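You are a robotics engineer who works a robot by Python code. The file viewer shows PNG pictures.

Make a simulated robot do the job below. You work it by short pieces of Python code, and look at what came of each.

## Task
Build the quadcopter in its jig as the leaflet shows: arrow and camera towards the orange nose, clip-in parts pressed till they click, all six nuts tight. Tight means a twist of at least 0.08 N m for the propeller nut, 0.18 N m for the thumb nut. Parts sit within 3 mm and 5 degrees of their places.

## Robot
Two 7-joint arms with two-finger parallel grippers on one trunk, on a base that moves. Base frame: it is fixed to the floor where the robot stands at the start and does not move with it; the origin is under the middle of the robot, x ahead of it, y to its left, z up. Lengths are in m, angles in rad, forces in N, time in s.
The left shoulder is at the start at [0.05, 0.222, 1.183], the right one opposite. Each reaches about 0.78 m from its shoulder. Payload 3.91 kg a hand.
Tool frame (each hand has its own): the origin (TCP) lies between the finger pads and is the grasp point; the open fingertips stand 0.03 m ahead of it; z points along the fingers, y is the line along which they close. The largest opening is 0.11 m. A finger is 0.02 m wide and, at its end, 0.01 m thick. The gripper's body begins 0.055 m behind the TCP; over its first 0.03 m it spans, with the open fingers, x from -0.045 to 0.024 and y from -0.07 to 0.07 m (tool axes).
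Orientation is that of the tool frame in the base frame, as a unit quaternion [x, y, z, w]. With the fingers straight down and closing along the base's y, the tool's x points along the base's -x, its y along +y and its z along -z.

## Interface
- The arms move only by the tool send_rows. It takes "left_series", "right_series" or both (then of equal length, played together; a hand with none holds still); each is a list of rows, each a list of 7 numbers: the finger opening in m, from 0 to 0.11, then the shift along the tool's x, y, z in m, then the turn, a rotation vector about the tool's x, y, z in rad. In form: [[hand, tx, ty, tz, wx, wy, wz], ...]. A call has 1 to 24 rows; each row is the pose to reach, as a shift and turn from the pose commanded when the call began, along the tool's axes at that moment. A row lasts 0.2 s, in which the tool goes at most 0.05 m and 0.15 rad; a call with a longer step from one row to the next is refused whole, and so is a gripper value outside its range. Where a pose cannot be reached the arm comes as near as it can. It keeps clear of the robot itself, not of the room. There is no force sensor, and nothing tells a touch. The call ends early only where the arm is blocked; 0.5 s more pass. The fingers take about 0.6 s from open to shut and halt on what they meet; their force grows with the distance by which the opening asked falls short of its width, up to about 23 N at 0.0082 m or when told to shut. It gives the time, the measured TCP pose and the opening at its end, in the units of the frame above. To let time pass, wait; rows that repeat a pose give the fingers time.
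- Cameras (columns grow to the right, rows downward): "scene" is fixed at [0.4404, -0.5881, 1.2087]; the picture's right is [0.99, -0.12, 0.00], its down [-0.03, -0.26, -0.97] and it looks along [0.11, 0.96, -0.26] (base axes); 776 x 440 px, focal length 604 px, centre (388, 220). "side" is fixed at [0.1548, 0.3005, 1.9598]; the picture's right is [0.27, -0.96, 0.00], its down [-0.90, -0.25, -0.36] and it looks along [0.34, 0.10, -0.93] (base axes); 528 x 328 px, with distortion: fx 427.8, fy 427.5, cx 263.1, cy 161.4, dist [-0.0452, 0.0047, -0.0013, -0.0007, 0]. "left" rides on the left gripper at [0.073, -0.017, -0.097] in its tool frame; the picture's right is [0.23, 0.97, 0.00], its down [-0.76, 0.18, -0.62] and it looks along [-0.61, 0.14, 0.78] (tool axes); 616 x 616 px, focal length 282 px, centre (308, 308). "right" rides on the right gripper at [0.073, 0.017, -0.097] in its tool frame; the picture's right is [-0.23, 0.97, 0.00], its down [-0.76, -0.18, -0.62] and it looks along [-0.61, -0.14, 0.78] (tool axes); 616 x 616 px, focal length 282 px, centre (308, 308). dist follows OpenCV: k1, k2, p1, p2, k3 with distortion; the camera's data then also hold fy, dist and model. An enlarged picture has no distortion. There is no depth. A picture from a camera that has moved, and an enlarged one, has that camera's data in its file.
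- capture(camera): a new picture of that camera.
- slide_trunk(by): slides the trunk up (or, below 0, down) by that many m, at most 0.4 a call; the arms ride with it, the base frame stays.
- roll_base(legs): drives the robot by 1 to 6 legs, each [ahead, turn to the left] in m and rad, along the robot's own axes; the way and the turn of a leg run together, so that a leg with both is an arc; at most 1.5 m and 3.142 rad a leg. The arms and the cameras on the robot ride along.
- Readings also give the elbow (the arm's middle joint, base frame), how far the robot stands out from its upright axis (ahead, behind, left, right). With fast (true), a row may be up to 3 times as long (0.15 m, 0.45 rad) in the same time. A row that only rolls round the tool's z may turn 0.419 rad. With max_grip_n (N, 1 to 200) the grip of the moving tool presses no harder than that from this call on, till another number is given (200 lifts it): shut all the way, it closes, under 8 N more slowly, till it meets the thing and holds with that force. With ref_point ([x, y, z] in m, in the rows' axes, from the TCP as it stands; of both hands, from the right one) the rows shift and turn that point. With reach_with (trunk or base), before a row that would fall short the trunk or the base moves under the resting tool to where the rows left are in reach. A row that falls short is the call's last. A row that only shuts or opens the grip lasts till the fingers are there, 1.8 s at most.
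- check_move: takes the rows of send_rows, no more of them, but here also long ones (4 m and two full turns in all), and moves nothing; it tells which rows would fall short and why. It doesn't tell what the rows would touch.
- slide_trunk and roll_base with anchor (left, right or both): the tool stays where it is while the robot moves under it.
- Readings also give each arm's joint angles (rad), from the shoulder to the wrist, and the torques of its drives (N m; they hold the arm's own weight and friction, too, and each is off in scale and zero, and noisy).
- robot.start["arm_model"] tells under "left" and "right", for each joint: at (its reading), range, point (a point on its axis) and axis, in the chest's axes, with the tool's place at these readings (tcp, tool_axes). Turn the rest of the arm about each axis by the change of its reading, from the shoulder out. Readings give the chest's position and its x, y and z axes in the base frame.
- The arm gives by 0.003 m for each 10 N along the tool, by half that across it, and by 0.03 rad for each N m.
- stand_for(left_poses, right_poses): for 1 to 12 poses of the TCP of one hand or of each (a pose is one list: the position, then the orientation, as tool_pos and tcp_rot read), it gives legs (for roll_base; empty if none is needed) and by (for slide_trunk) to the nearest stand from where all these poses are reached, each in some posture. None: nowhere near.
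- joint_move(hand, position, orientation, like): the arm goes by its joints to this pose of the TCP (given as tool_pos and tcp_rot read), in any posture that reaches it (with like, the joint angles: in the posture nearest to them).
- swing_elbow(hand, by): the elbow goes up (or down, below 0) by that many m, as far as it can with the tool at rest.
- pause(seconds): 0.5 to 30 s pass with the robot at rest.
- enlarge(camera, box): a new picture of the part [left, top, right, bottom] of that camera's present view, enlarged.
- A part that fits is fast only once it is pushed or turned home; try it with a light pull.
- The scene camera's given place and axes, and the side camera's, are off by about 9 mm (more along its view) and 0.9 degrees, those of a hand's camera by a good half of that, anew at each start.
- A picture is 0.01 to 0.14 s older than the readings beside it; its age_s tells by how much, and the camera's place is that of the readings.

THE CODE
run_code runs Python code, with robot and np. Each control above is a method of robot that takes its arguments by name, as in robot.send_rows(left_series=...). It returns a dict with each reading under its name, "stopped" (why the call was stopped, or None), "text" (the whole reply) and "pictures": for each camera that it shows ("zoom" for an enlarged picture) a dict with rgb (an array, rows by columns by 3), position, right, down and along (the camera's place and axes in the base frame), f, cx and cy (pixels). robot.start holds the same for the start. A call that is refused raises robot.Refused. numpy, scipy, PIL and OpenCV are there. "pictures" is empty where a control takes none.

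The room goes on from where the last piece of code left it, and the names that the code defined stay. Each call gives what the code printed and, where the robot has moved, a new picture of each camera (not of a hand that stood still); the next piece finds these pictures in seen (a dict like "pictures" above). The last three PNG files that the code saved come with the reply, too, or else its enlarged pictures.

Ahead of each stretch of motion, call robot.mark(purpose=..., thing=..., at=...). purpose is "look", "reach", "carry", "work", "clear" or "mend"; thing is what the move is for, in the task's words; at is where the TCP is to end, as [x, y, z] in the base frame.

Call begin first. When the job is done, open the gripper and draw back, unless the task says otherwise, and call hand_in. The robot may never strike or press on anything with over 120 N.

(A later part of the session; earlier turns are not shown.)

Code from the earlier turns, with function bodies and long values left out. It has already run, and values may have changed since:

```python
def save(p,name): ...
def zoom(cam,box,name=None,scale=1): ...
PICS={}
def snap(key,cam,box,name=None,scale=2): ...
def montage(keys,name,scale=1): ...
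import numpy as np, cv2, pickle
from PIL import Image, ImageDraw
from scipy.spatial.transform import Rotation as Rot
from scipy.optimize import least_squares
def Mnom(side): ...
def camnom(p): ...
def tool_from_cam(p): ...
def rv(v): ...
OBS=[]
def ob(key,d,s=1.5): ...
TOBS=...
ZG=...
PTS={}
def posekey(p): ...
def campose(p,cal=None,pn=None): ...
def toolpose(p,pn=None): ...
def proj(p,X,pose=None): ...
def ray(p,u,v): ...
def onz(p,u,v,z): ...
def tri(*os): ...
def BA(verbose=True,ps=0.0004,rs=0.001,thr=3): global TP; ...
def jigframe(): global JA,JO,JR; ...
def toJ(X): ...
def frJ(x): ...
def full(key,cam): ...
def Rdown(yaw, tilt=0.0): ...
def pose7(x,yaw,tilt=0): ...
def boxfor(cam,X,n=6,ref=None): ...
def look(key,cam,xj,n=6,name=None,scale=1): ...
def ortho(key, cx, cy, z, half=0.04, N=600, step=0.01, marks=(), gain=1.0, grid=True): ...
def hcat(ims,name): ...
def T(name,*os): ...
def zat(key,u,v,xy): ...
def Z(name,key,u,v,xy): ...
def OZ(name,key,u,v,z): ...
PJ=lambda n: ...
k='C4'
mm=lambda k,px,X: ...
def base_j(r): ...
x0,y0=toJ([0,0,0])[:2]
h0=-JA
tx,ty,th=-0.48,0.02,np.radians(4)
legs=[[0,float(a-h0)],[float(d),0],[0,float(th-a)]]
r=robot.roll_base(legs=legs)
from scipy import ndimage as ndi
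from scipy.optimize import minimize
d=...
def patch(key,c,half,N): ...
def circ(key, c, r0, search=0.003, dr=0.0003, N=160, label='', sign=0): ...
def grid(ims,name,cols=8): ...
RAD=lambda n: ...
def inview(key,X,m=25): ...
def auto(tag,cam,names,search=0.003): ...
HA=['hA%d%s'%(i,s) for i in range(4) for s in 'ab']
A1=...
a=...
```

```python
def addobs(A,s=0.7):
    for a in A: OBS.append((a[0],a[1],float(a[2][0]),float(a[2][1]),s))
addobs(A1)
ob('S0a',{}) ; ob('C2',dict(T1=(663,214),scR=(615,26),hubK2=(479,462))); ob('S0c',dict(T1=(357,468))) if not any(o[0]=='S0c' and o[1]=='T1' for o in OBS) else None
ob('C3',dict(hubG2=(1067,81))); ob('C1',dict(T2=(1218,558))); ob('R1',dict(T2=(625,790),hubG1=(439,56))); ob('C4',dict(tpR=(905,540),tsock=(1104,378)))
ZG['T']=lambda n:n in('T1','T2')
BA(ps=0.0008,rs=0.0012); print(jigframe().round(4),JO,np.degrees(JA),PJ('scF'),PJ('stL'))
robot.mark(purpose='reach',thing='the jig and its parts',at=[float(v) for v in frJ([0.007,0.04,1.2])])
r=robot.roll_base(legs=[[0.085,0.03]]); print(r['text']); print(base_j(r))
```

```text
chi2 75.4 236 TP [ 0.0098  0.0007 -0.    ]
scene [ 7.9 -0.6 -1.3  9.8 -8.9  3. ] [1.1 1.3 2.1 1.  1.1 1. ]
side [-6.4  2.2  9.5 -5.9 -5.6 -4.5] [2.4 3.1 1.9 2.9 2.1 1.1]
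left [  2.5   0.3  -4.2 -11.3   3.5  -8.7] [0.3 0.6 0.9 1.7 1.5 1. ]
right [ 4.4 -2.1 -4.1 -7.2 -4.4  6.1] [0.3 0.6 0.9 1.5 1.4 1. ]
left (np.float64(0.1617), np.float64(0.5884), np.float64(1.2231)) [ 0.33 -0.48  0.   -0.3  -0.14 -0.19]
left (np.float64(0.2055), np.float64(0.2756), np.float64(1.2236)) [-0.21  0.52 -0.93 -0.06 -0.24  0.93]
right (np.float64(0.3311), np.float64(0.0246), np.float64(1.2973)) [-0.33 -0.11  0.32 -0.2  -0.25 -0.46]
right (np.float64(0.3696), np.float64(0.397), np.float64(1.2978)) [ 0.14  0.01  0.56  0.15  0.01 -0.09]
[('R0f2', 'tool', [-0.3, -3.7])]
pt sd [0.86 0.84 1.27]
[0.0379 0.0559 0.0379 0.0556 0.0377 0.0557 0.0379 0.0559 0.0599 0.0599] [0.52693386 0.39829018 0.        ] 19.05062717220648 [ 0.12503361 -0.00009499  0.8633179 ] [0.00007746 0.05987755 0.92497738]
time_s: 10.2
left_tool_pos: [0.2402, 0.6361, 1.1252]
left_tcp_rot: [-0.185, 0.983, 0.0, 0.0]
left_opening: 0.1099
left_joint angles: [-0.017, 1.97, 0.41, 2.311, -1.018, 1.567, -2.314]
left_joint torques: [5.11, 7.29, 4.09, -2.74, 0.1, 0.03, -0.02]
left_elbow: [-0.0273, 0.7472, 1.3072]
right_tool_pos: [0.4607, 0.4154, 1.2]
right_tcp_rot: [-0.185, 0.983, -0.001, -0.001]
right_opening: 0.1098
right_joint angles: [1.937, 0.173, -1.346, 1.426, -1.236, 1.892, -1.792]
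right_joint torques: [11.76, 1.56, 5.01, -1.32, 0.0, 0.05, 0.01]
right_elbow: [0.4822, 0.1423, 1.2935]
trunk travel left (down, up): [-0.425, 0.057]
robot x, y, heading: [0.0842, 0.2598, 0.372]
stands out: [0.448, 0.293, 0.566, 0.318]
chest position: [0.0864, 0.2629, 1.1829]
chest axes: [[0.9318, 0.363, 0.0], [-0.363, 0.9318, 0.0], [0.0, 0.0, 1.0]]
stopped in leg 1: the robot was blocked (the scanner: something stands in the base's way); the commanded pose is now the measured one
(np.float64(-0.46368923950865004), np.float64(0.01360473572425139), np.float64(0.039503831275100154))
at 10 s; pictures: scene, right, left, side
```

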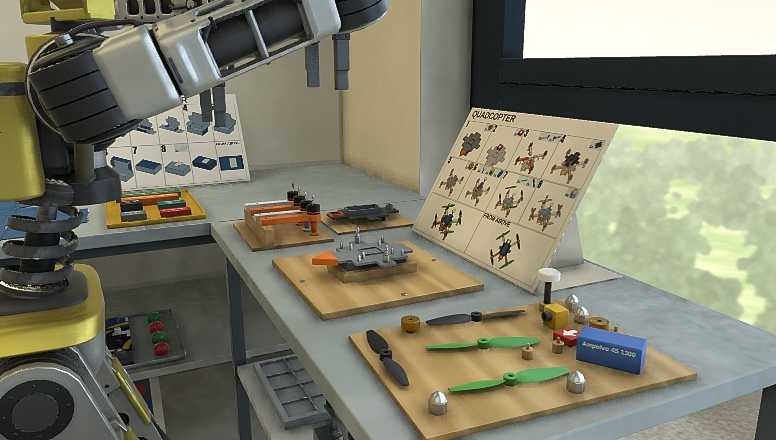

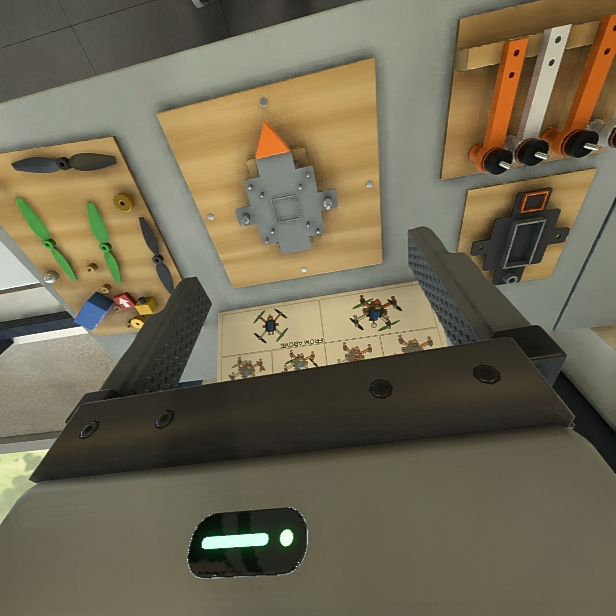

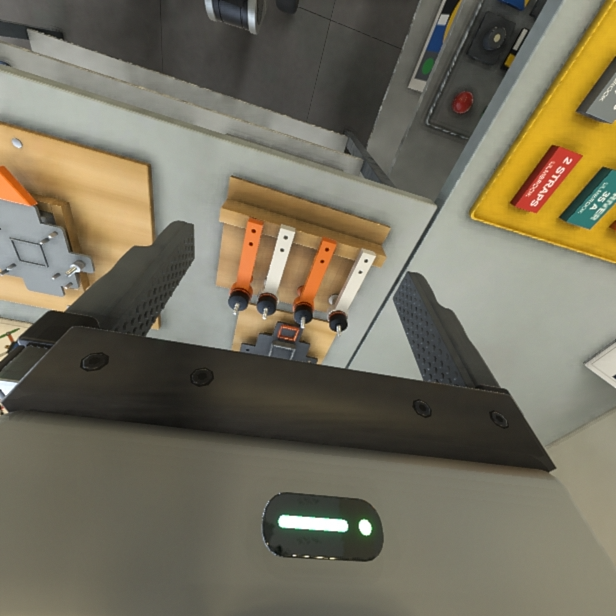

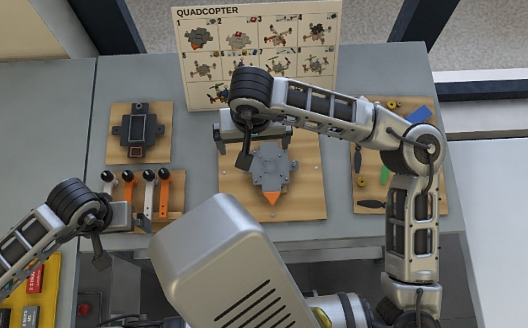

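```python
RAD=lambda n:0.0028 if n[:2]=='hA' else 0.0028 if n[:3]=='hub' else 0.0032 if n[0]=='T' else 0.0035 if n[:2]=='tp' else 0.0051 if n=='tsock' else 0.00445
A2=auto('R3','right',['scN','scF','scL','scR','hubK2','hubG1','hubG2','hubK1','T1','T2','tpL','tpR']+HA[:4])+auto('L3','left',HA+['scN'])
grid([a[4] for a in A2],'a.png',9)
addobs(A2); BA(ps=0.0007,rs=0.001); print(jigframe().round(4),JO,np.degrees(JA))
def meas(hand):
    p=full('m_'+hand,hand); return toolpose(p)
def yawof(R):
    v=JR.T@(-R[:,0]); return np.arctan2(v[1],v[0])
CMD={}; ST={}
for h in('left','right'):
    R,t=meas(h); y=yawof(R); CMD[h]=(Rdown(y),t); ST[h]=np.r_[toJ(t),y,0.11]
    print(h,ST[h].round(4),(Rot.from_matrix(R@Rdown(y).T).as_rotvec()*1000).round(1))
def dense(P,rad):
    P=[np.array(p,float) for p in P]; out=[P[0]]
    L=lambda a,b:max(np.linalg.norm((a-b)[:3]),abs(a[3]-b[3])*0.05,1e-9)
    for i in range(1,len(P)):
        if i<len(P)-1 and rad[i-1]>0:
            fa=min(rad[i-1]/L(P[i],P[i-1]),1.0 if i==1 else 0.5); fb=min(rad[i-1]/L(P[i],P[i+1]),1.0 if i==len(P)-2 else 0.5)
            a=P[i]+(P[i-1]-P[i])*fa; b=P[i]+(P[i+1]-P[i])*fb; s=out[-1]
            out+=[s+(a-s)*t for t in np.linspace(0,1,60)[1:]]
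            out+=[(1-t)**2*a+2*t*(1-t)*P[i]+t*t*b for t in np.linspace(0,1,60)[1:]]
        else:
            s=out[-1]; out+=[s+(P[i]-s)*t for t in np.linspace(0,1,60)[1:]]
    return np.array(out)
def plan(hand,wps,rad=0.03,v=0.046,w=0.142,e0=(0.35,0.7),e1=(0.15,0.35,0.65),s0=None):
    s0=ST[hand] if s0 is None else s0; P=[s0]
    for q in wps: P.append(np.array([P[-1][i] if (i>=len(q) or q[i] is None) else q[i] for i in range(5)],float))
    if np.isscalar(rad): rad=[rad]*len(wps)
    D=dense(P,rad); d=np.diff(D,axis=0); ds=np.maximum.reduce([np.linalg.norm(d[:,:3],axis=1)/v,np.abs(d[:,3])/w,np.abs(d[:,4])/0.03])+1e-9
    S=np.r_[0,np.cumsum(ds)]; n=1
    while True:
        st=np.ones(n)
        for i,e in enumerate(e0[:n]): st[i]=min(st[i],e)
        for i,e in enumerate(e1[:n]): st[n-1-i]=min(st[n-1-i],e)
        if st.sum()>=S[-1]: break
        n+=1
    s=np.cumsum(st)*S[-1]/st.sum()
    return np.stack([np.interp(s,S,D[:,i]) for i in range(5)],1)
def rowsof(hand,states,cmd=None):
    R0,t0=cmd or CMD[hand]; rows=[]
    for s in states:
        w=Rot.from_matrix(R0.T@Rdown(s[3])).as_rotvec()
        dy=-(s[3]-yawof(R0)); dy=(dy+np.pi)%(2*np.pi)-np.pi
        rows.append([float(np.clip(s[4],0,0.11))]+[round(float(x),6) for x in np.r_[R0.T@(frJ(s[:3])-t0),w]])
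    return rows
def check(hand,wps):
    st=plan(hand,wps,v=0.1,w=0.5,e0=(),e1=()); r=robot.check_move(**{hand+'_series':rowsof(hand,st[:24])}); return len(st),r['text']
dg=np.radians
print(check('right',[[0.1235,-0.354,0.95,dg(98)],[None,None,0.893],[None,None,0.98],[0,0,0.98,dg(90)],[None,None,0.93]]))
print(check('right',[[0.1235,-0.354,0.95,dg(-82)],[None,None,0.893],[None,None,0.98],[0,0,0.98,dg(-90)],[None,None,0.93]]))
print(check('left',[[0.13,0.359,0.95,0],[None,None,0.906],[None,None,0.98],[0,0,0.98,0],[None,None,0.945]]))
print(check('left',[[-0.05,0.42,1.0,0],[None,None,0.925],[None,None,1.0],[0.067,-0.067,1.0,dg(-45)],[None,None,0.93]]))
print(check('left',[[-0.05,0.27,1.0,0],[None,None,0.925],[None,None,1.0],[-0.067,-0.067,1.0,dg(-135)],[None,None,0.93]]))
print(check('left',[[-0.05,0.27,1.0,0],[None,None,0.925],[None,None,1.0],[-0.067,0.067,1.0,dg(135)],[None,None,0.93]]))
```

```text
chi2 95.1 286 TP [ 0.0099  0.0007 -0.    ]
scene [ 8.  -0.3 -1.3  9.7 -9.   3. ] [1.  1.3 1.7 1.  1.  0.9]
side [-6.1  1.8  9.4 -6.4 -5.7 -4.5] [2.3 3.  1.6 2.8 2.  1. ]
left [  2.5   0.3  -4.2 -11.4   3.6  -8.5] [0.2 0.6 0.8 1.5 1.3 0.9]
right [ 4.3 -2.  -4.2 -7.1 -3.8  6. ] [0.2 0.6 0.8 1.3 1.1 0.9]
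left (np.float64(0.1617), np.float64(0.5884), np.float64(1.2231)) [ 0.1  -0.52 -0.04 -0.52 -0.13  0.  ]
left (np.float64(0.1763), np.float64(0.5955), np.float64(1.2235)) [ 0.75 -0.27 -0.34  0.58  0.05 -0.71]
left (np.float64(0.2055), np.float64(0.2756), np.float64(1.2236)) [-0.24  0.35 -1.2  -0.33 -0.11  1.17]
right (np.float64(0.3311), np.float64(0.0246), np.float64(1.2973)) [-0.23 -0.41  0.04 -0.51 -0.04 -0.72]
right (np.float64(0.3696), np.float64(0.397), np.float64(1.2978)) [ 0.2  -0.14  0.27 -0.18  0.04 -0.53]
right (np.float64(0.3868), np.float64(0.4043), np.float64(1.2966)) [-0.6   1.16  1.48  0.72 -0.02  1.04]
[('R0f2', 'tool', [-0.5, -3.6])]
pt sd [0.71 0.67 1.18]
[0.0379 0.0559 0.0379 0.0556 0.0377 0.0557 0.0379 0.0559 0.0599 0.0599] [0.52692569 0.39816263 0.        ] 19.055380286737062
left [-0.1947  0.3201  1.1261  0.0394  0.11  ] [-0.6  0.4  0. ]
right [-0.0576  0.0389  1.201   0.0383  0.11  ] [ 1.4  1.1 -0. ]
(11, 'right hand would fall short: row 3, 4, 5, 6, 7, 8, 9, 10, 11 (row 3: joint 7 at its end (1 is at the shoulder); short by 0.04 m and 0.14 rad; another posture of the arm reaches the last pose; with reach_with the robot looks for a place from which the rows are in reach)')
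(11, 'every row is in reach')
(9, 'left hand would fall short: row 4, 5, 6, 7, 8, 9 (row 4: joint 1, 2 at its end (1 is at the shoulder); short by 0.065 m and 0.0 rad; another posture of the arm reaches the last pose; with reach_with the robot looks for a place from which the rows are in reach)')
(9, 'left hand would fall short: row 6, 7, 8, 9 (row 6: joint 1, 2 at its end (1 is at the shoulder); short by 0.038 m and 0.052 rad; another posture of the arm reaches the last pose; with reach_with the robot looks for a place from which the rows are in reach)')
(9, 'left hand would fall short: row 6, 7, 8, 9 (row 6: joint 1, 2 at its end (1 is at the shoulder); short by 0.064 m and 0.454 rad; another posture of the arm reaches the last pose; with reach_with the robot looks for a place from which the rows are in reach)')
(9, 'left hand would fall short: row 7, 8, 9 (row 7: joint 1, 2 at its end (1 is at the shoulder); short by 0.03 m and 0.332 rad; another posture of the arm reaches the last pose; with reach_with the robot looks for a place from which the rows are in reach)')
at 10 s; pictures: scene, side, a.png
```

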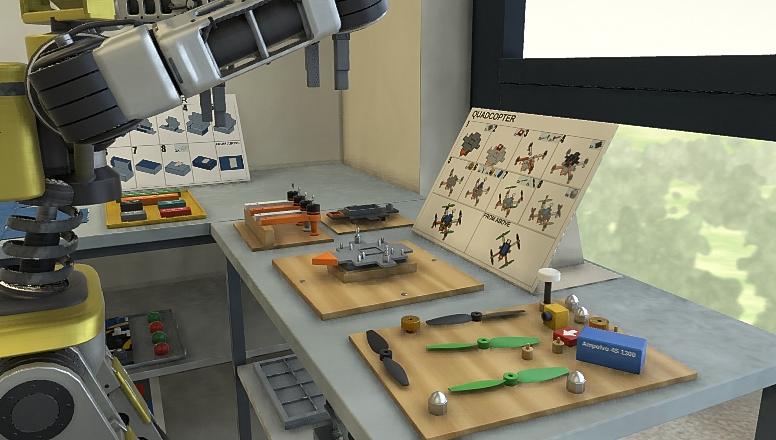

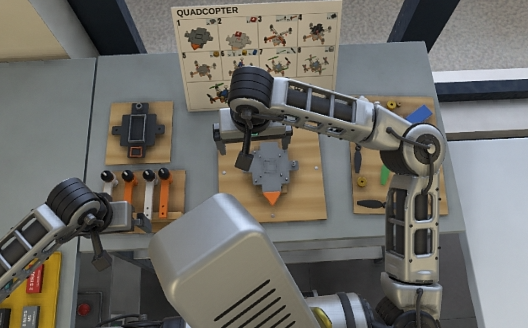

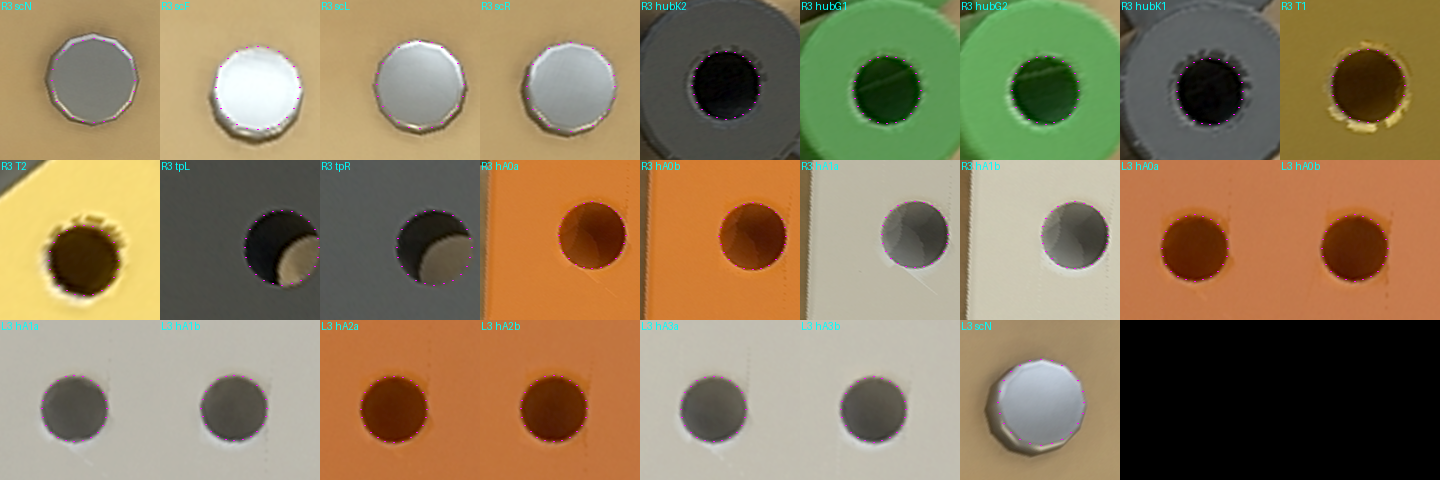

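```python
AM=robot.start['arm_model']
def fk(hand,q):
    m=AM[hand]; R=np.eye(3); t=np.zeros(3); pts=[];axs=[]
    for i in range(7):
        p=np.array(m['point'][i]); a=np.array(m['axis'][i]); a=a/np.linalg.norm(a)
        pts.append(R@p+t); axs.append(R@a); Ri=rv(a*(q[i]-m['at'][i])); t=R@(p-Ri@p)+t; R=R@Ri
    return R@np.array(m['tool_axes']).T,R@np.array(m['tcp'])+t,np.array(pts),np.array(axs)
BASE=[-0.462,0.0145,0.0385,1.183]
def ik(hand,s,base=None,q0=None,ez=None,swivel=None):
    b=base or BASE; Rc=JR@rv([0,0,b[2]]); tc=frJ([b[0],b[1],b[3]])
    Rt=Rc.T@Rdown(s[3]); tt=Rc.T@(frJ(s[:3])-tc); rg=np.array(AM[hand]['range']); sg=1 if hand=='left' else -1
    q0=np.array(q0 if q0 is not None else [1.2,0.6,-0.8,1.2,-1.0,1.4,0.],float)
    def res(q):
        R,t,P,A=fk(hand,q); u=P[5]-P[1]; u/=np.linalg.norm(u); e=P[3]-P[1]; e-=u*(e@u); dn=np.array([0,0,-1.]); dn-=u*(dn@u); dn/=np.linalg.norm(dn); out=np.cross(u,dn)*sg
        sw=np.arctan2(e@out,e@dn)
        return np.r_[t-tt,0.3*Rot.from_matrix(R@Rt.T).as_rotvec(),0.02*(sw-(1.4 if swivel is None else swivel))]
    lo,hi=rg[:,0].copy(),rg[:,1].copy(); lo[6]=-20;hi[6]=20
    o=least_squares(res,np.clip(q0,lo+1e-3,hi-1e-3),bounds=(lo,hi)); return o.x,np.linalg.norm(o.fun[:6])
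print(fk('right',r['right_joint angles'])[1], ik('right',ST['right'],q0=r['right_joint angles'],swivel=2.1))
def show(hand,lst,base=None,q0=None,sw=1.5):
    q=q0
    for n,s in lst:
        q,e=ik(hand,s,base,q,swivel=sw); print(n,q.round(2),round(e,4))
show('right',[('fc',[0.1235,-0.354,0.893,dg(-82)]),('fc place',[0,0,0.93,dg(-90)])])
show('left',[('A0',[-0.05,0.273,0.925,0]),('FL',[-0.067,0.067,0.93,dg(135)]),('RL',[0.067,0.067,0.93,dg(45)]),('A3',[-0.05,0.42,0.925,0]),('RR',[0.067,-0.067,0.93,dg(-45)]),('FR',[-0.067,-0.067,0.93,dg(-135)]),('tp',[0.13,0.359,0.906,0]),('tp pl',[0,0,0.945,0])],q0=[1.2,0.6,-0.8,1.2,-1.0,1.4,0.])
print()
show('left',[('A0',[-0.05,0.273,0.925,0])],q0=[1.2,0.6,0.8,1.2,1.0,1.4,0.])
```

```text
[0.40308041 0.00622011 0.01759453] (array([ 2.26135454,  0.16278301, -1.79102539,  1.41017927, -0.88701425,  1.6044903 , -1.95991698]), np.float64(2.2056623645297343e-13))
fc [ 1.32  0.69 -1.41  0.78 -1.71  1.43 -1.58] 0.0
fc place [ 1.41  0.3  -1.56  1.49 -1.72  1.52 -0.34] 0.0
A0 [ 1.28  0.97 -1.43  1.88 -1.76  1.52 -2.28] 0.0
FL [ 1.4   0.39 -1.58  1.79 -1.74  1.53  0.58] 0.0
RL [ 1.43  0.16 -1.55  1.1  -1.69  1.51 -1.46] 0.0
A3 [ 1.08  1.22 -1.18  1.69 -1.74  1.52 -2.74] 0.0
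RR [ 1.44 -0.36 -1.57  0.47 -1.67  1.48 -3.13] 0.0
FR [ 1.42 -0.05 -1.61  1.41 -1.71  1.52 -4.07] 0.0
tp [ 1.38  0.48 -1.46  0.61 -1.69  1.45 -3.04] 0.0
tp pl [ 1.45  0.1  -1.56  1.33 -1.69  1.54 -1.95] 0.0

A0 [ 2.1  -0.4   2.57  1.8   1.13  0.84  2.13] 0.0312
at 10 s; pictures: none, as the robot has not moved
```

```python
LAST={}
def send(series,**kw):
    # series: {hand: states}
    n=max(len(s) for s in series.values()); series={h:np.array(list(s)+[s[-1]]*(n-len(s))) for h,s in series.items()}
    nch=(n+23)//24; sz=(n+nch-1)//nch
    for i in range(0,n,sz):
        r=robot.send_rows(**{h+'_series':rowsof(h,s[i:i+sz]) for h,s in series.items()},**kw); LAST['r']=r
        for h,s in series.items():
            e=s[i:i+sz][-1]; CMD[h]=(Rdown(e[3]),frJ(e[:3])); ST[h]=e.copy()
        if r['stopped'] or 'short' in r['text']: print('!!!',r['text']); break
    for h in series: rep(h,r)
    return r
def rep(h,r=None):
    r=r or LAST['r']; t=toJ(r[h+'_tool_pos']); R=Rot.from_quat(r[h+'_tcp_rot']).as_matrix()
    if h in r['pictures']:
        p=dict(r['pictures'][h]); p['cam']=h; R,_=tool_from_cam(p)
    print(h,'t=%.1f'%r['time_s'],'cmd',(ST[h][:3]*1000).round(1),round(np.degrees(ST[h][3]),1),'err',((t-ST[h][:3])*1000).round(1),(JR.T@Rot.from_matrix(R@CMD[h][0].T).as_rotvec()*1000).round(1),'open',r[h+'_opening'],'q',r[h+'_joint angles'],'tq',r[h+'_joint torques'])
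def go(hand,wps,mk=None,kw={},**a):
    st=plan(hand,wps,**a)
    if mk: robot.mark(purpose=mk[0],thing=mk[1],at=[round(float(v),4) for v in frJ(st[-1][:3])])
    return send({hand:st},**kw)
c=[T('fc nl',('S1',687,543),('C1',665,697),('R1',538,503)),T('fc fl',('S1',651,428),('C1',850,630),('R1',620,596)),T('fc nr',('S1',811,519),('C1',883,785),('R1',394,586)),T('fc fr',('S1',774,407),('R1',478,675))]
T('fc bnl',('C1',661,780),('R1',525,466)); Z('plate top','C0a',705,545,PJ('pFRo'))
FC=np.mean(c,0); print(FC)
go('right',[[FC[0],FC[1]+0.001,1.0,dg(-82),0.04],[None,None,0.922]],('reach','the red controller'),rad=0.06)
```

```text
fc nl [ 107.9 -343.5  868.2] [0.31, 0.29, 0.49]
fc fl [ 136.7 -339.7  868.4] [0.3, 0.14, 0.39]
fc nr [ 112.2 -372.1  868.9] [0.52, 0.35, 0.56]
fc fr [ 139.3 -367.7  870.5] [0.38, 0.38]
fc bnl [ 108.6 -343.2  858. ] [0.3, 0.3]
plate top [-39.4 -39.3 895.9]
[ 0.12401698 -0.35576807  0.86899348]
right t=13.5 cmd [ 124.  -354.8  922. ] -82.0 err [ 0.3 -1.4 -1.5] [ 2.5 -3.1  4.7] open 0.0406 q [1.513, 0.726, -1.763, 0.845, -1.445, 1.368, -1.569] tq [13.35, 0.34, 3.95, -0.37, 0.02, -0.07, 0.0]
at 14 s; pictures: scene, right, side
```

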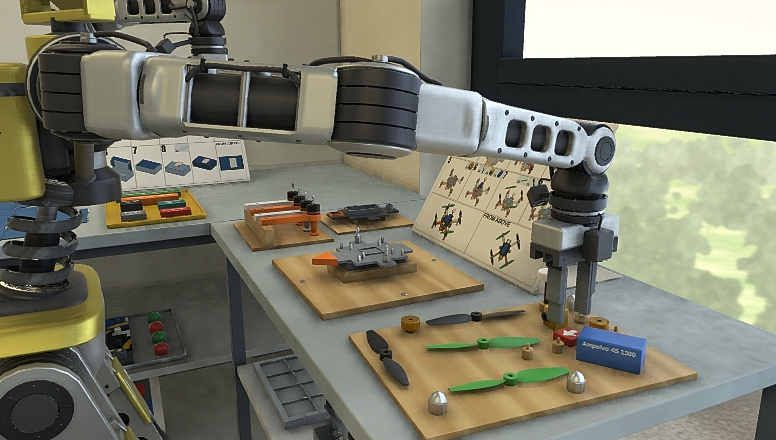

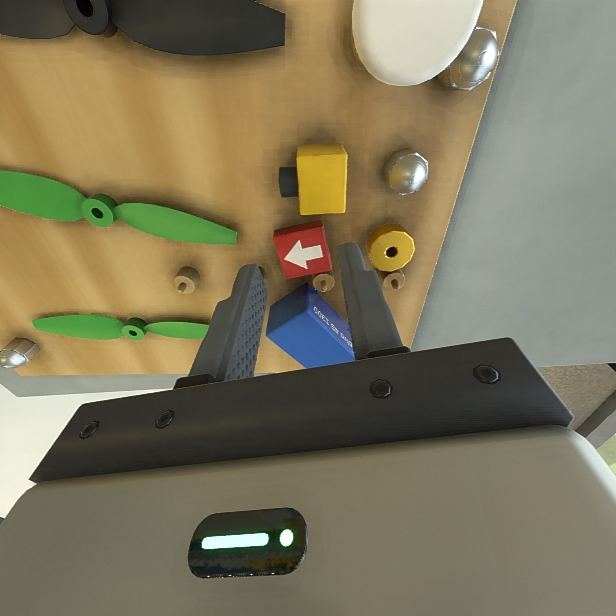

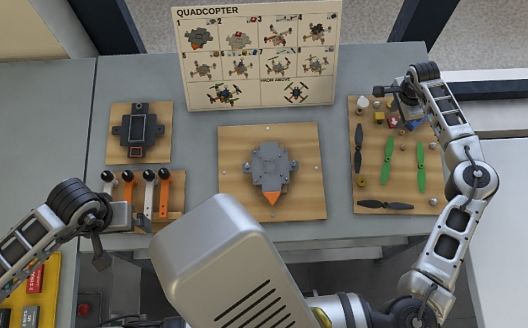

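```python
A3=auto('R4','right',['hubG1','hubG2','T2'])
addobs(A3,1.0); grid([a[4] for a in A3],'a.png')
look('C5','scene',[0.124,-0.355,0.885],6,'b.png',2)
snap('R4f','right',[230,200,380,350],'c.png',2)
BA(ps=0.0007,rs=0.001,thr=4)
```

```text
chi2 97.0 292 TP [ 0.0099  0.0007 -0.    ]
scene [ 8.4  0.1 -2.2  9.8 -9.2  3.1] [0.9 1.2 1.2 0.9 0.9 0.8]
side [-6.   1.7  8.8 -6.4 -5.9 -4.6] [2.3 3.  1.4 2.7 2.  0.9]
left [  2.4   0.3  -4.3 -11.3   4.   -8.4] [0.2 0.6 0.8 1.4 1.1 0.9]
right [ 4.3 -2.  -4.4 -7.1 -3.8  6. ] [0.2 0.6 0.8 1.  1.  0.9]
left (np.float64(0.1617), np.float64(0.5884), np.float64(1.2231)) [ 0.01 -0.39 -0.08 -0.45 -0.08  0.04]
left (np.float64(0.1763), np.float64(0.5955), np.float64(1.2235)) [ 0.67 -0.13 -0.38  0.67  0.09 -0.68]
left (np.float64(0.2055), np.float64(0.2756), np.float64(1.2236)) [-0.24  0.25 -1.36 -0.47 -0.13  1.12]
right (np.float64(0.3311), np.float64(0.0246), np.float64(1.2973)) [-0.08 -0.67 -0.1  -0.63  0.03 -0.68]
right (np.float64(0.3696), np.float64(0.397), np.float64(1.2978)) [ 0.31 -0.09  0.14 -0.13 -0.02 -0.36]
right (np.float64(0.3868), np.float64(0.4043), np.float64(1.2966)) [-0.47  1.21  1.35  0.78 -0.05  1.22]
right (np.float64(0.7411), np.float64(0.1759), np.float64(1.0172)) [-0.23 -0.01  0.48  0.05 -0.01 -0.33]
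[]
pt sd [0.52 0.56 1.13]
at 14 s; pictures: a.png, b.png, c.png
```

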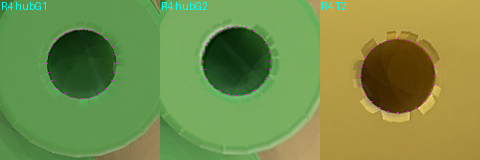

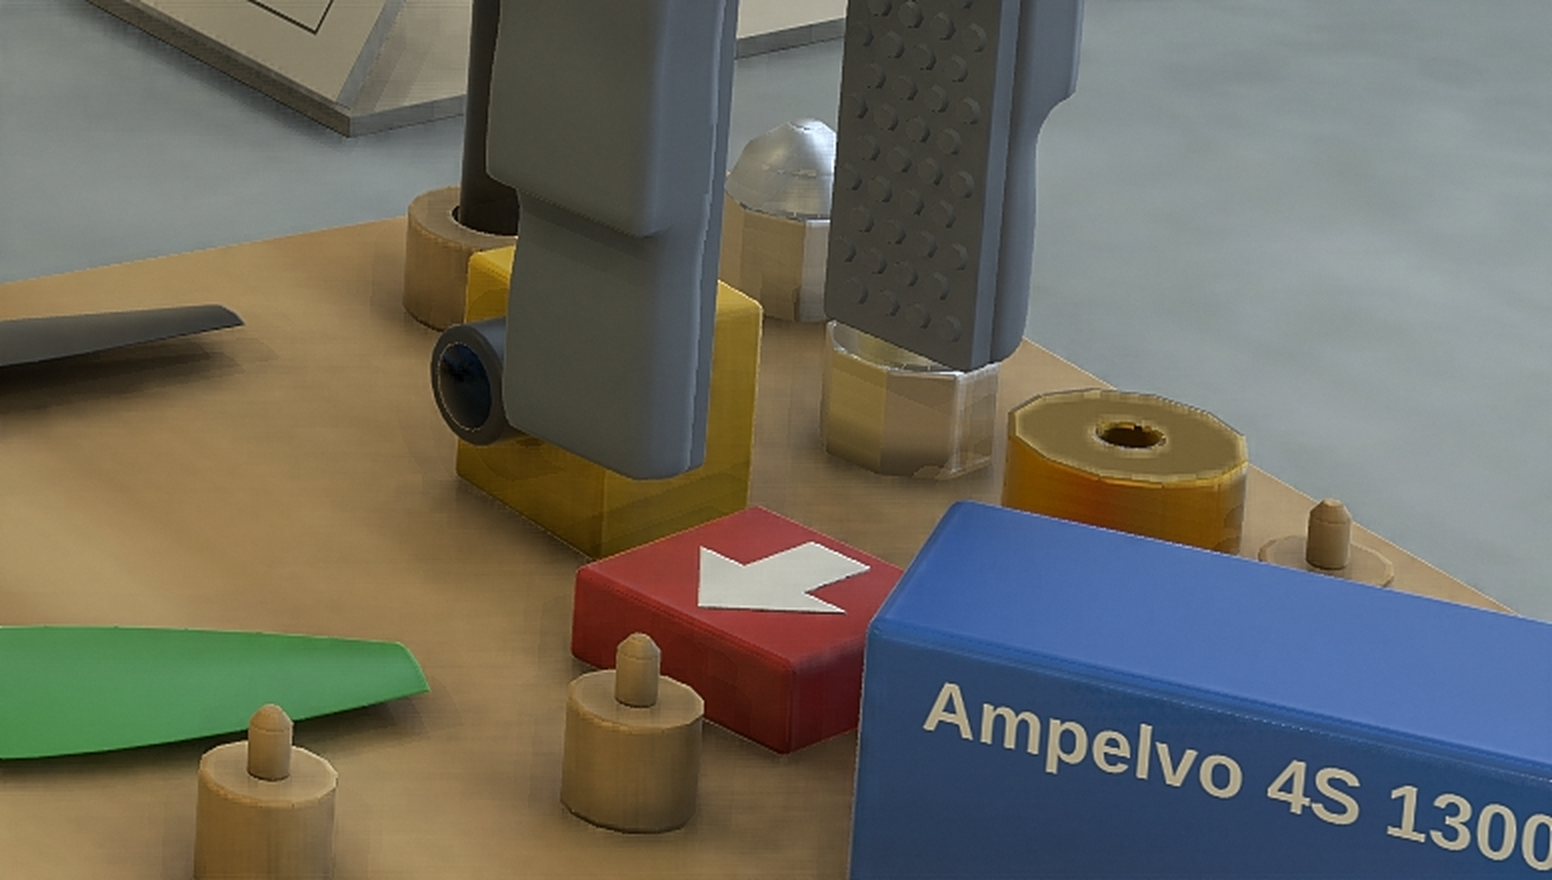

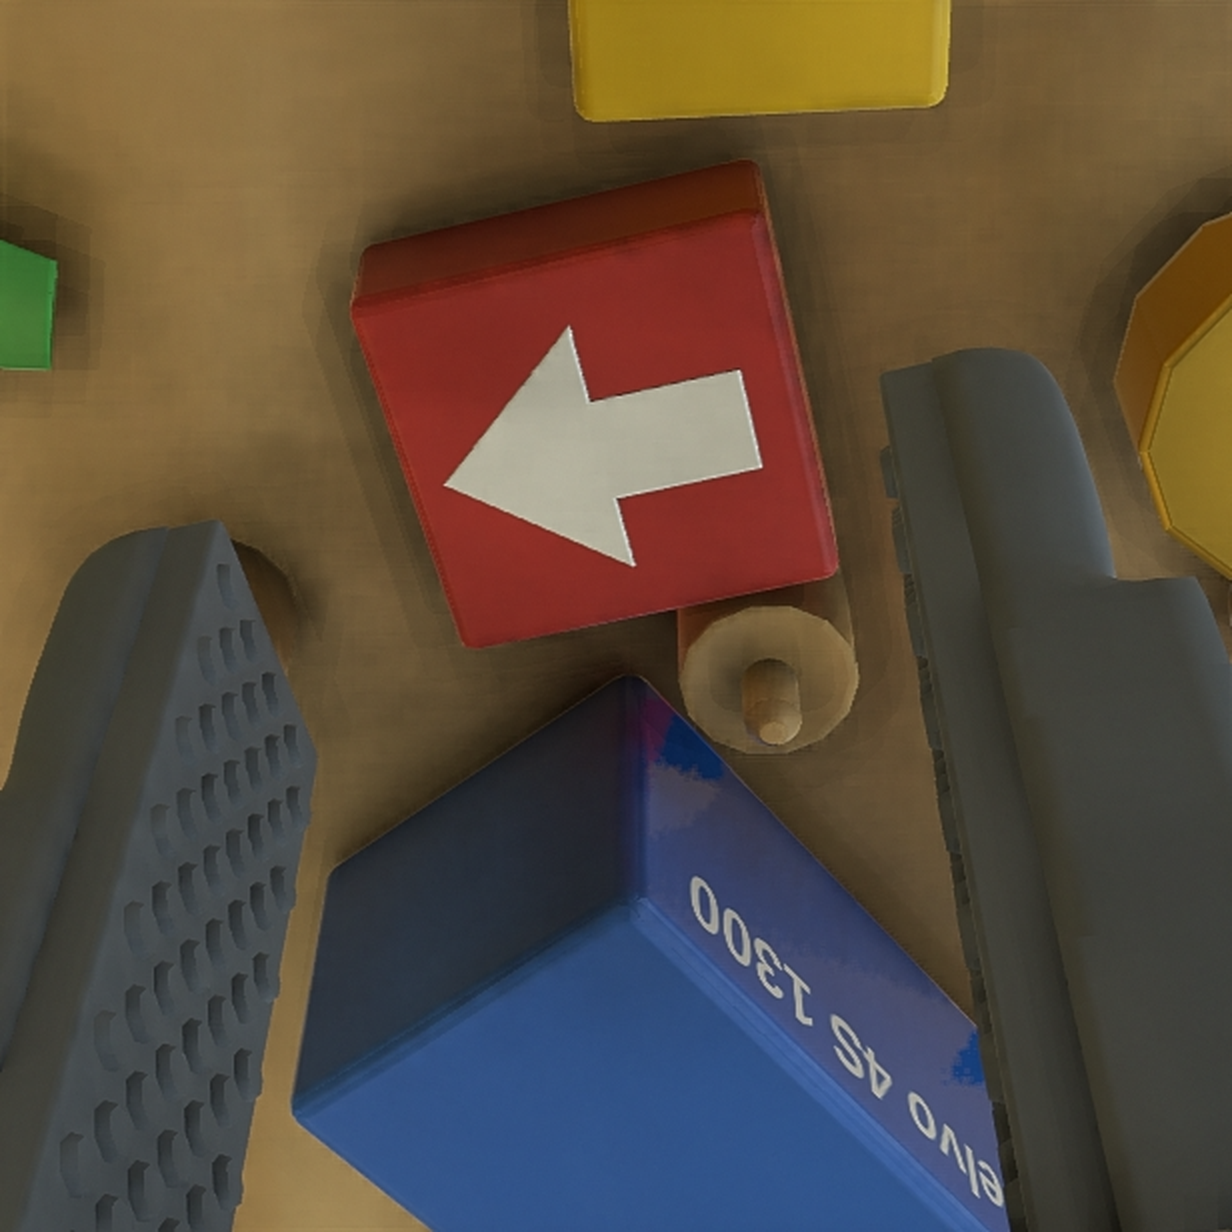

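```python
o=0.0406/2
TOBS+=[('R4f','R4f',1,-o,.03,219,519,3),('R4f','R4f',-1,-o,.03,318,765,3),('R4f','R4f',1,o,.03,880,375,3),('C5','R4f',1,o,.03,824,318,2),('C5','R4f',-1,o,.03,972,371,2),('C5','R4f',-1,-o,.03,704,466,3)]
ob('R4f',dict(arrow=(444,485),arL=(569,326),arR=(635,567),arTL=(740,370),arTR=(762,467),peg2=(773,733)))
ob('C5',dict(arrow=(698,606),arL=(701,546),arR=(845,612),arTL=(812,541),arTR=(870,568),T2=(1131,434),peg3=(638,636),peg4=(271,708),peg1=(1330,502)))
ob('R1',dict(arrow=(471,556),arL=(558,567),arR=(457,622),arTL=(559,620),arTR=(520,640)))
ZG['ar']=lambda n:n[:2]=='ar'
BA(ps=0.0007,rs=0.001,thr=3.5); 
JOold,JAold=JO.copy(),JA; jigframe()
def resync():
    for h in ST:
        R,t=CMD[h]; y=yawof(R); y+=2*np.pi*np.round((ST[h][3]-y)/2/np.pi); ST[h][:4]=np.r_[toJ(t),y]
resync()
for n in('arrow','arL','arR','arTL','arTR','peg2','peg3','T2','pFLi','stL','scN'): print(n,(PJ(n)*1000).round(1))
d=(PJ('arTL')+PJ('arTR'))/2-PJ('arrow'); d2=PJ('arL')-PJ('arR'); print(np.degrees(np.arctan2(d[1],d[0])),np.degrees(np.arctan2(d2[1],d2[0]))-90)
def rect(c,a,hx,hy,z=0): return np.array([np.r_[c[0],c[1],z]+rv([0,0,a])@[sx*hx,sy*hy,0] for sx,sy in[(1,1),(1,-1),(-1,-1),(-1,1),(1,1)]])
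def fingers(c,yaw,op,th=0.0105): 
    n=np.array([-np.sin(yaw),np.cos(yaw)]); return [rect(np.array(c[:2])+s*n*(op/2+th/2),yaw,0.01,th/2) for s in(1,-1)]
def tool_j(key):
    R,t=toolpose(PICS[key]); return toJ(t),yawof(R),(JR.T@Rot.from_matrix(R@Rdown(yawof(R)).T).as_rotvec())
print(tool_j('R4f'),ST['right'])
FC=((PJ('arTL')+PJ('arTR'))/2+PJ('arrow'))/2; FA=np.arctan2(d[1],d[0]); print(FC)
hcat([ortho('R4f',FC[0],FC[1],FC[2]-0.0003,0.025,600,0.005,[rect(FC,FA,.015,.015)]),ortho('R1',FC[0],FC[1],0.870,0.05,600,0.01,fingers(FC+[0,0.001,0],FA-np.pi/2,0.037)+[np.r_[PJ('peg3')[:2],0.0065],np.r_[PJ('peg2')[:2],0.0065]])],'a.png')
```

```text
chi2 138.4 337 TP [ 0.0099  0.0009 -0.    ]
scene [ 8.7  0.4 -2.  10.4 -9.6  2.8] [0.8 1.2 1.1 0.9 0.9 0.7]
side [-6.   1.9  8.2 -6.2 -5.9 -4.8] [2.3 3.  1.4 2.7 1.9 0.9]
left [  2.4   0.4  -4.7 -11.4   4.1  -8.4] [0.2 0.6 0.8 1.4 1.1 0.8]
right [ 4.3 -2.  -4.7 -6.9 -3.7  6.1] [0.2 0.6 0.8 1.  1.  0.8]
left (np.float64(0.1617), np.float64(0.5884), np.float64(1.2231)) [-0.05 -0.26 -0.1  -0.4  -0.05  0.11]
left (np.float64(0.1763), np.float64(0.5955), np.float64(1.2235)) [ 0.6  -0.01 -0.4   0.73  0.11 -0.61]
left (np.float64(0.2055), np.float64(0.2756), np.float64(1.2236)) [-0.31  0.28 -1.33 -0.56 -0.15  1.04]
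right (np.float64(0.3311), np.float64(0.0246), np.float64(1.2973)) [ 0.02 -0.75 -0.14 -0.65  0.17 -0.83]
right (np.float64(0.3696), np.float64(0.397), np.float64(1.2978)) [ 0.41 -0.09  0.22 -0.09 -0.08 -0.22]
right (np.float64(0.3868), np.float64(0.4043), np.float64(1.2966)) [-0.38  1.22  1.44  0.81 -0.14  1.35]
right (np.float64(0.7411), np.float64(0.1759), np.float64(1.0172)) [-0.31 -0.22  0.42 -0.08 -0.05 -0.33]
[('R0a', 'peg1', [1.8, 3.9]), ('R0a', 'arrow', [-3.7, 1.6]), ('C5', 'tool', [0.4, -4.5])]
pt sd [0.49 0.54 1.06]
arrow [ 112.6 -357.8  868.8]
arL [ 123.1 -346.2  868.8]
arR [ 125.9 -365.9  868.9]
arTL [ 134.9 -350.6  868.9]
arTR [ 136.  -358.4  868.8]
peg2 [ 135.4 -376.9  876.4]
peg3 [  90.2 -373.5  876.6]
T2 [ 175.1 -355.5  875.5]
pFLi [-26.9  26.8 906.5]
stL [  0.1  60.  924.5]
scN [-125.1   -0.1  862.9]
8.101175400327056 7.929307376659992
(array([ 0.12346573, -0.3539999 ,  0.92031431]), np.float64(-1.426057687066996), array([ 0.00378296, -0.00281454, -0.00000556])) [ 0.12383766 -0.35486375  0.922      -1.4313518   0.04      ]
[ 0.12401034 -0.3561438   0.86882652]
at 14 s; pictures: a.png
```

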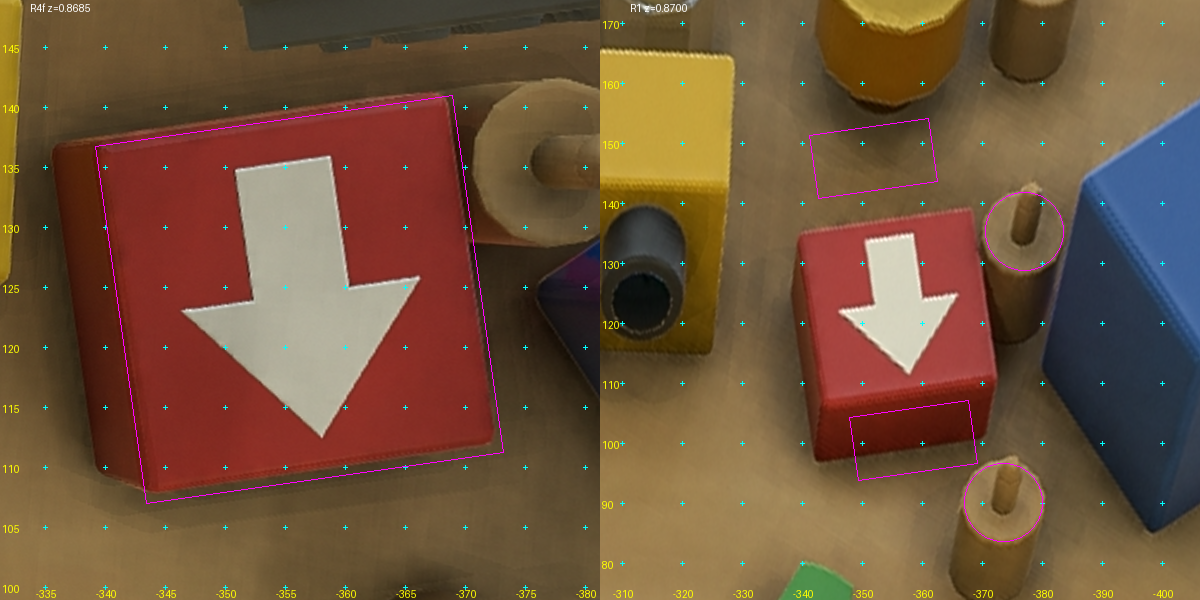

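```python
def grip(hand,op,n=1,**kw):
    s=ST[hand].copy(); s[4]=op; return send({hand:[s]*n},**kw)
def go_grip(hand,wps,op,mk=None,kw={},**a):
    st=list(plan(hand,wps,**a))
    if mk: robot.mark(purpose=mk[0],thing=mk[1],at=[round(float(v),4) for v in frJ(st[-1][:3])])
    s=st[-1].copy(); s[4]=op; return send({hand:st+[s]},**kw)
go('right',[[0.1245,-0.3549,0.912,dg(-82.3),0.036],[None,None,0.8937]],('reach','the red controller'),rad=0.005,v=0.012)
look('C6','scene',[0.124,-0.355,0.875],6,'a.png',1)
grip('right',0.0)
snap('R5f','right',[230,200,380,350],'b.png',1)
```

```text
right t=15.0 cmd [ 124.5 -354.9  893.7] -82.3 err [ 0.2 -1.  -1.4] [ 5.4 -3.4  2.6] open 0.0353 q [1.459, 0.698, -1.761, 0.791, -1.443, 1.321, -1.585] tq [13.85, 0.9, 4.19, -0.65, 0.16, -0.04, 0.0]
right t=15.6 cmd [ 124.5 -354.9  893.7] -82.3 err [ 0.2 -0.9 -1.5] [ 5.4 -3.4  2.6] open 0.0291 q [1.457, 0.698, -1.761, 0.789, -1.442, 1.321, -1.587] tq [13.85, 0.79, 3.96, -0.7, 0.06, 0.01, 0.0]
at 16 s; pictures: scene, right, side, a.png, b.png
```

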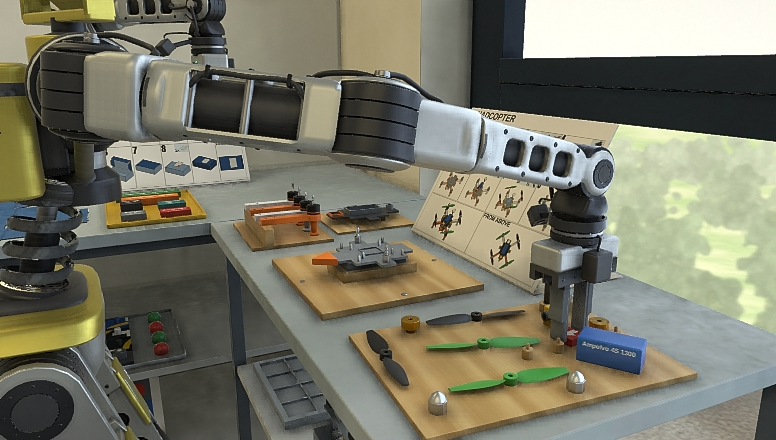

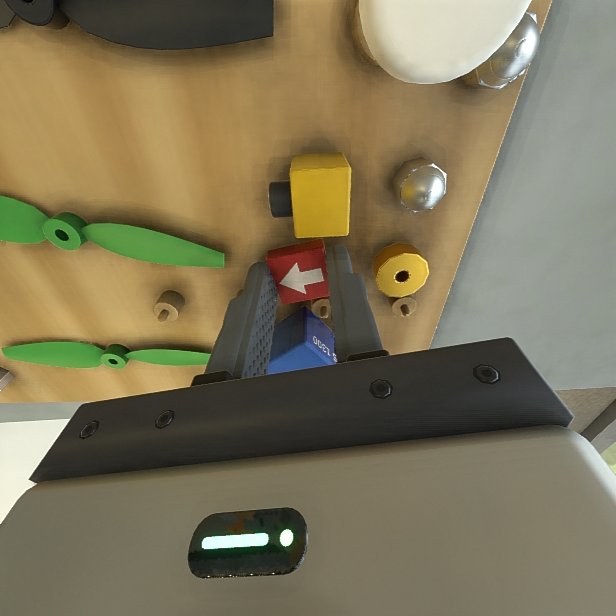

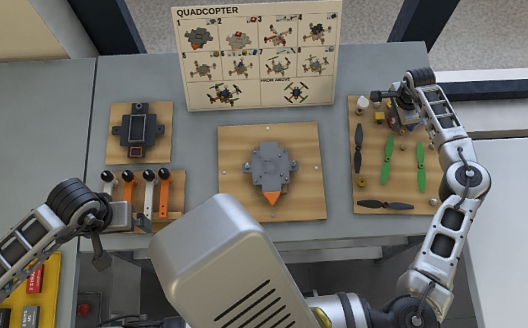

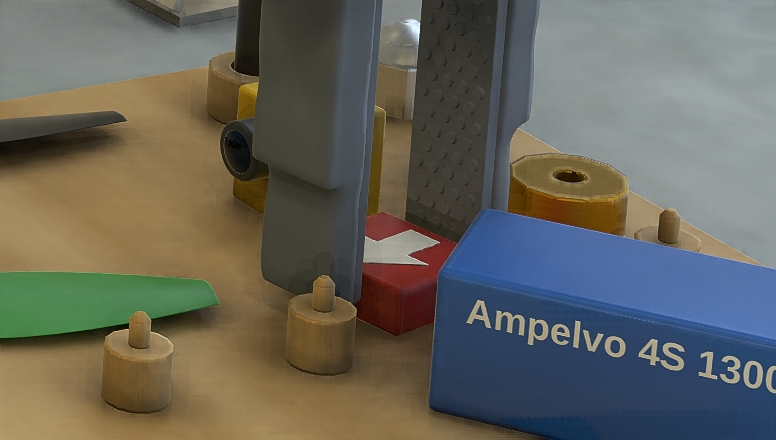

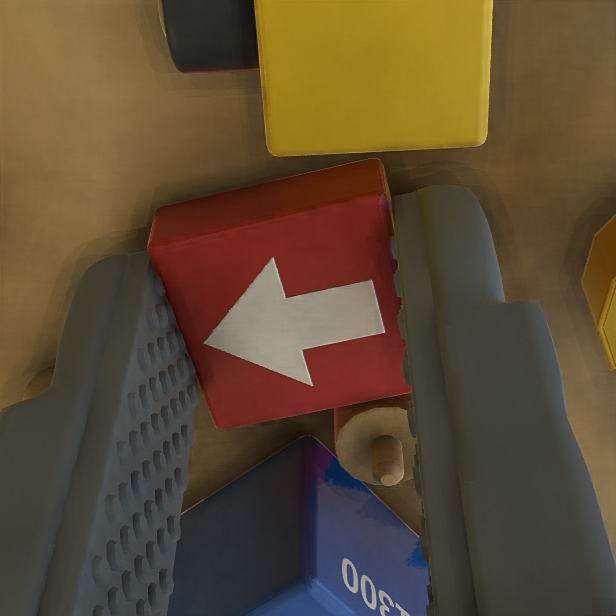

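```python
go('right',[[None,None,1.0],[0,0.002,1.0,dg(-90.3)],[None,None,0.942]],('carry','the red controller'),rad=0.05)
snap('R6f','right',[225,195,385,355],'b.png',2)
look('C7','scene',[0,0,0.905],6,'a.png',2)
```

```text
right t=18.8 cmd [  0.   2. 942.] -90.3 err [3.3 0.2 0.7] [ 2.8 -0.5  0.7] open 0.0291 q [1.611, 0.29, -1.789, 1.499, -1.517, 1.365, -0.326] tq [13.01, 0.33, 5.45, -0.1, 0.03, -0.03, -0.01]
at 19 s; pictures: scene, right, side, b.png, a.png
```

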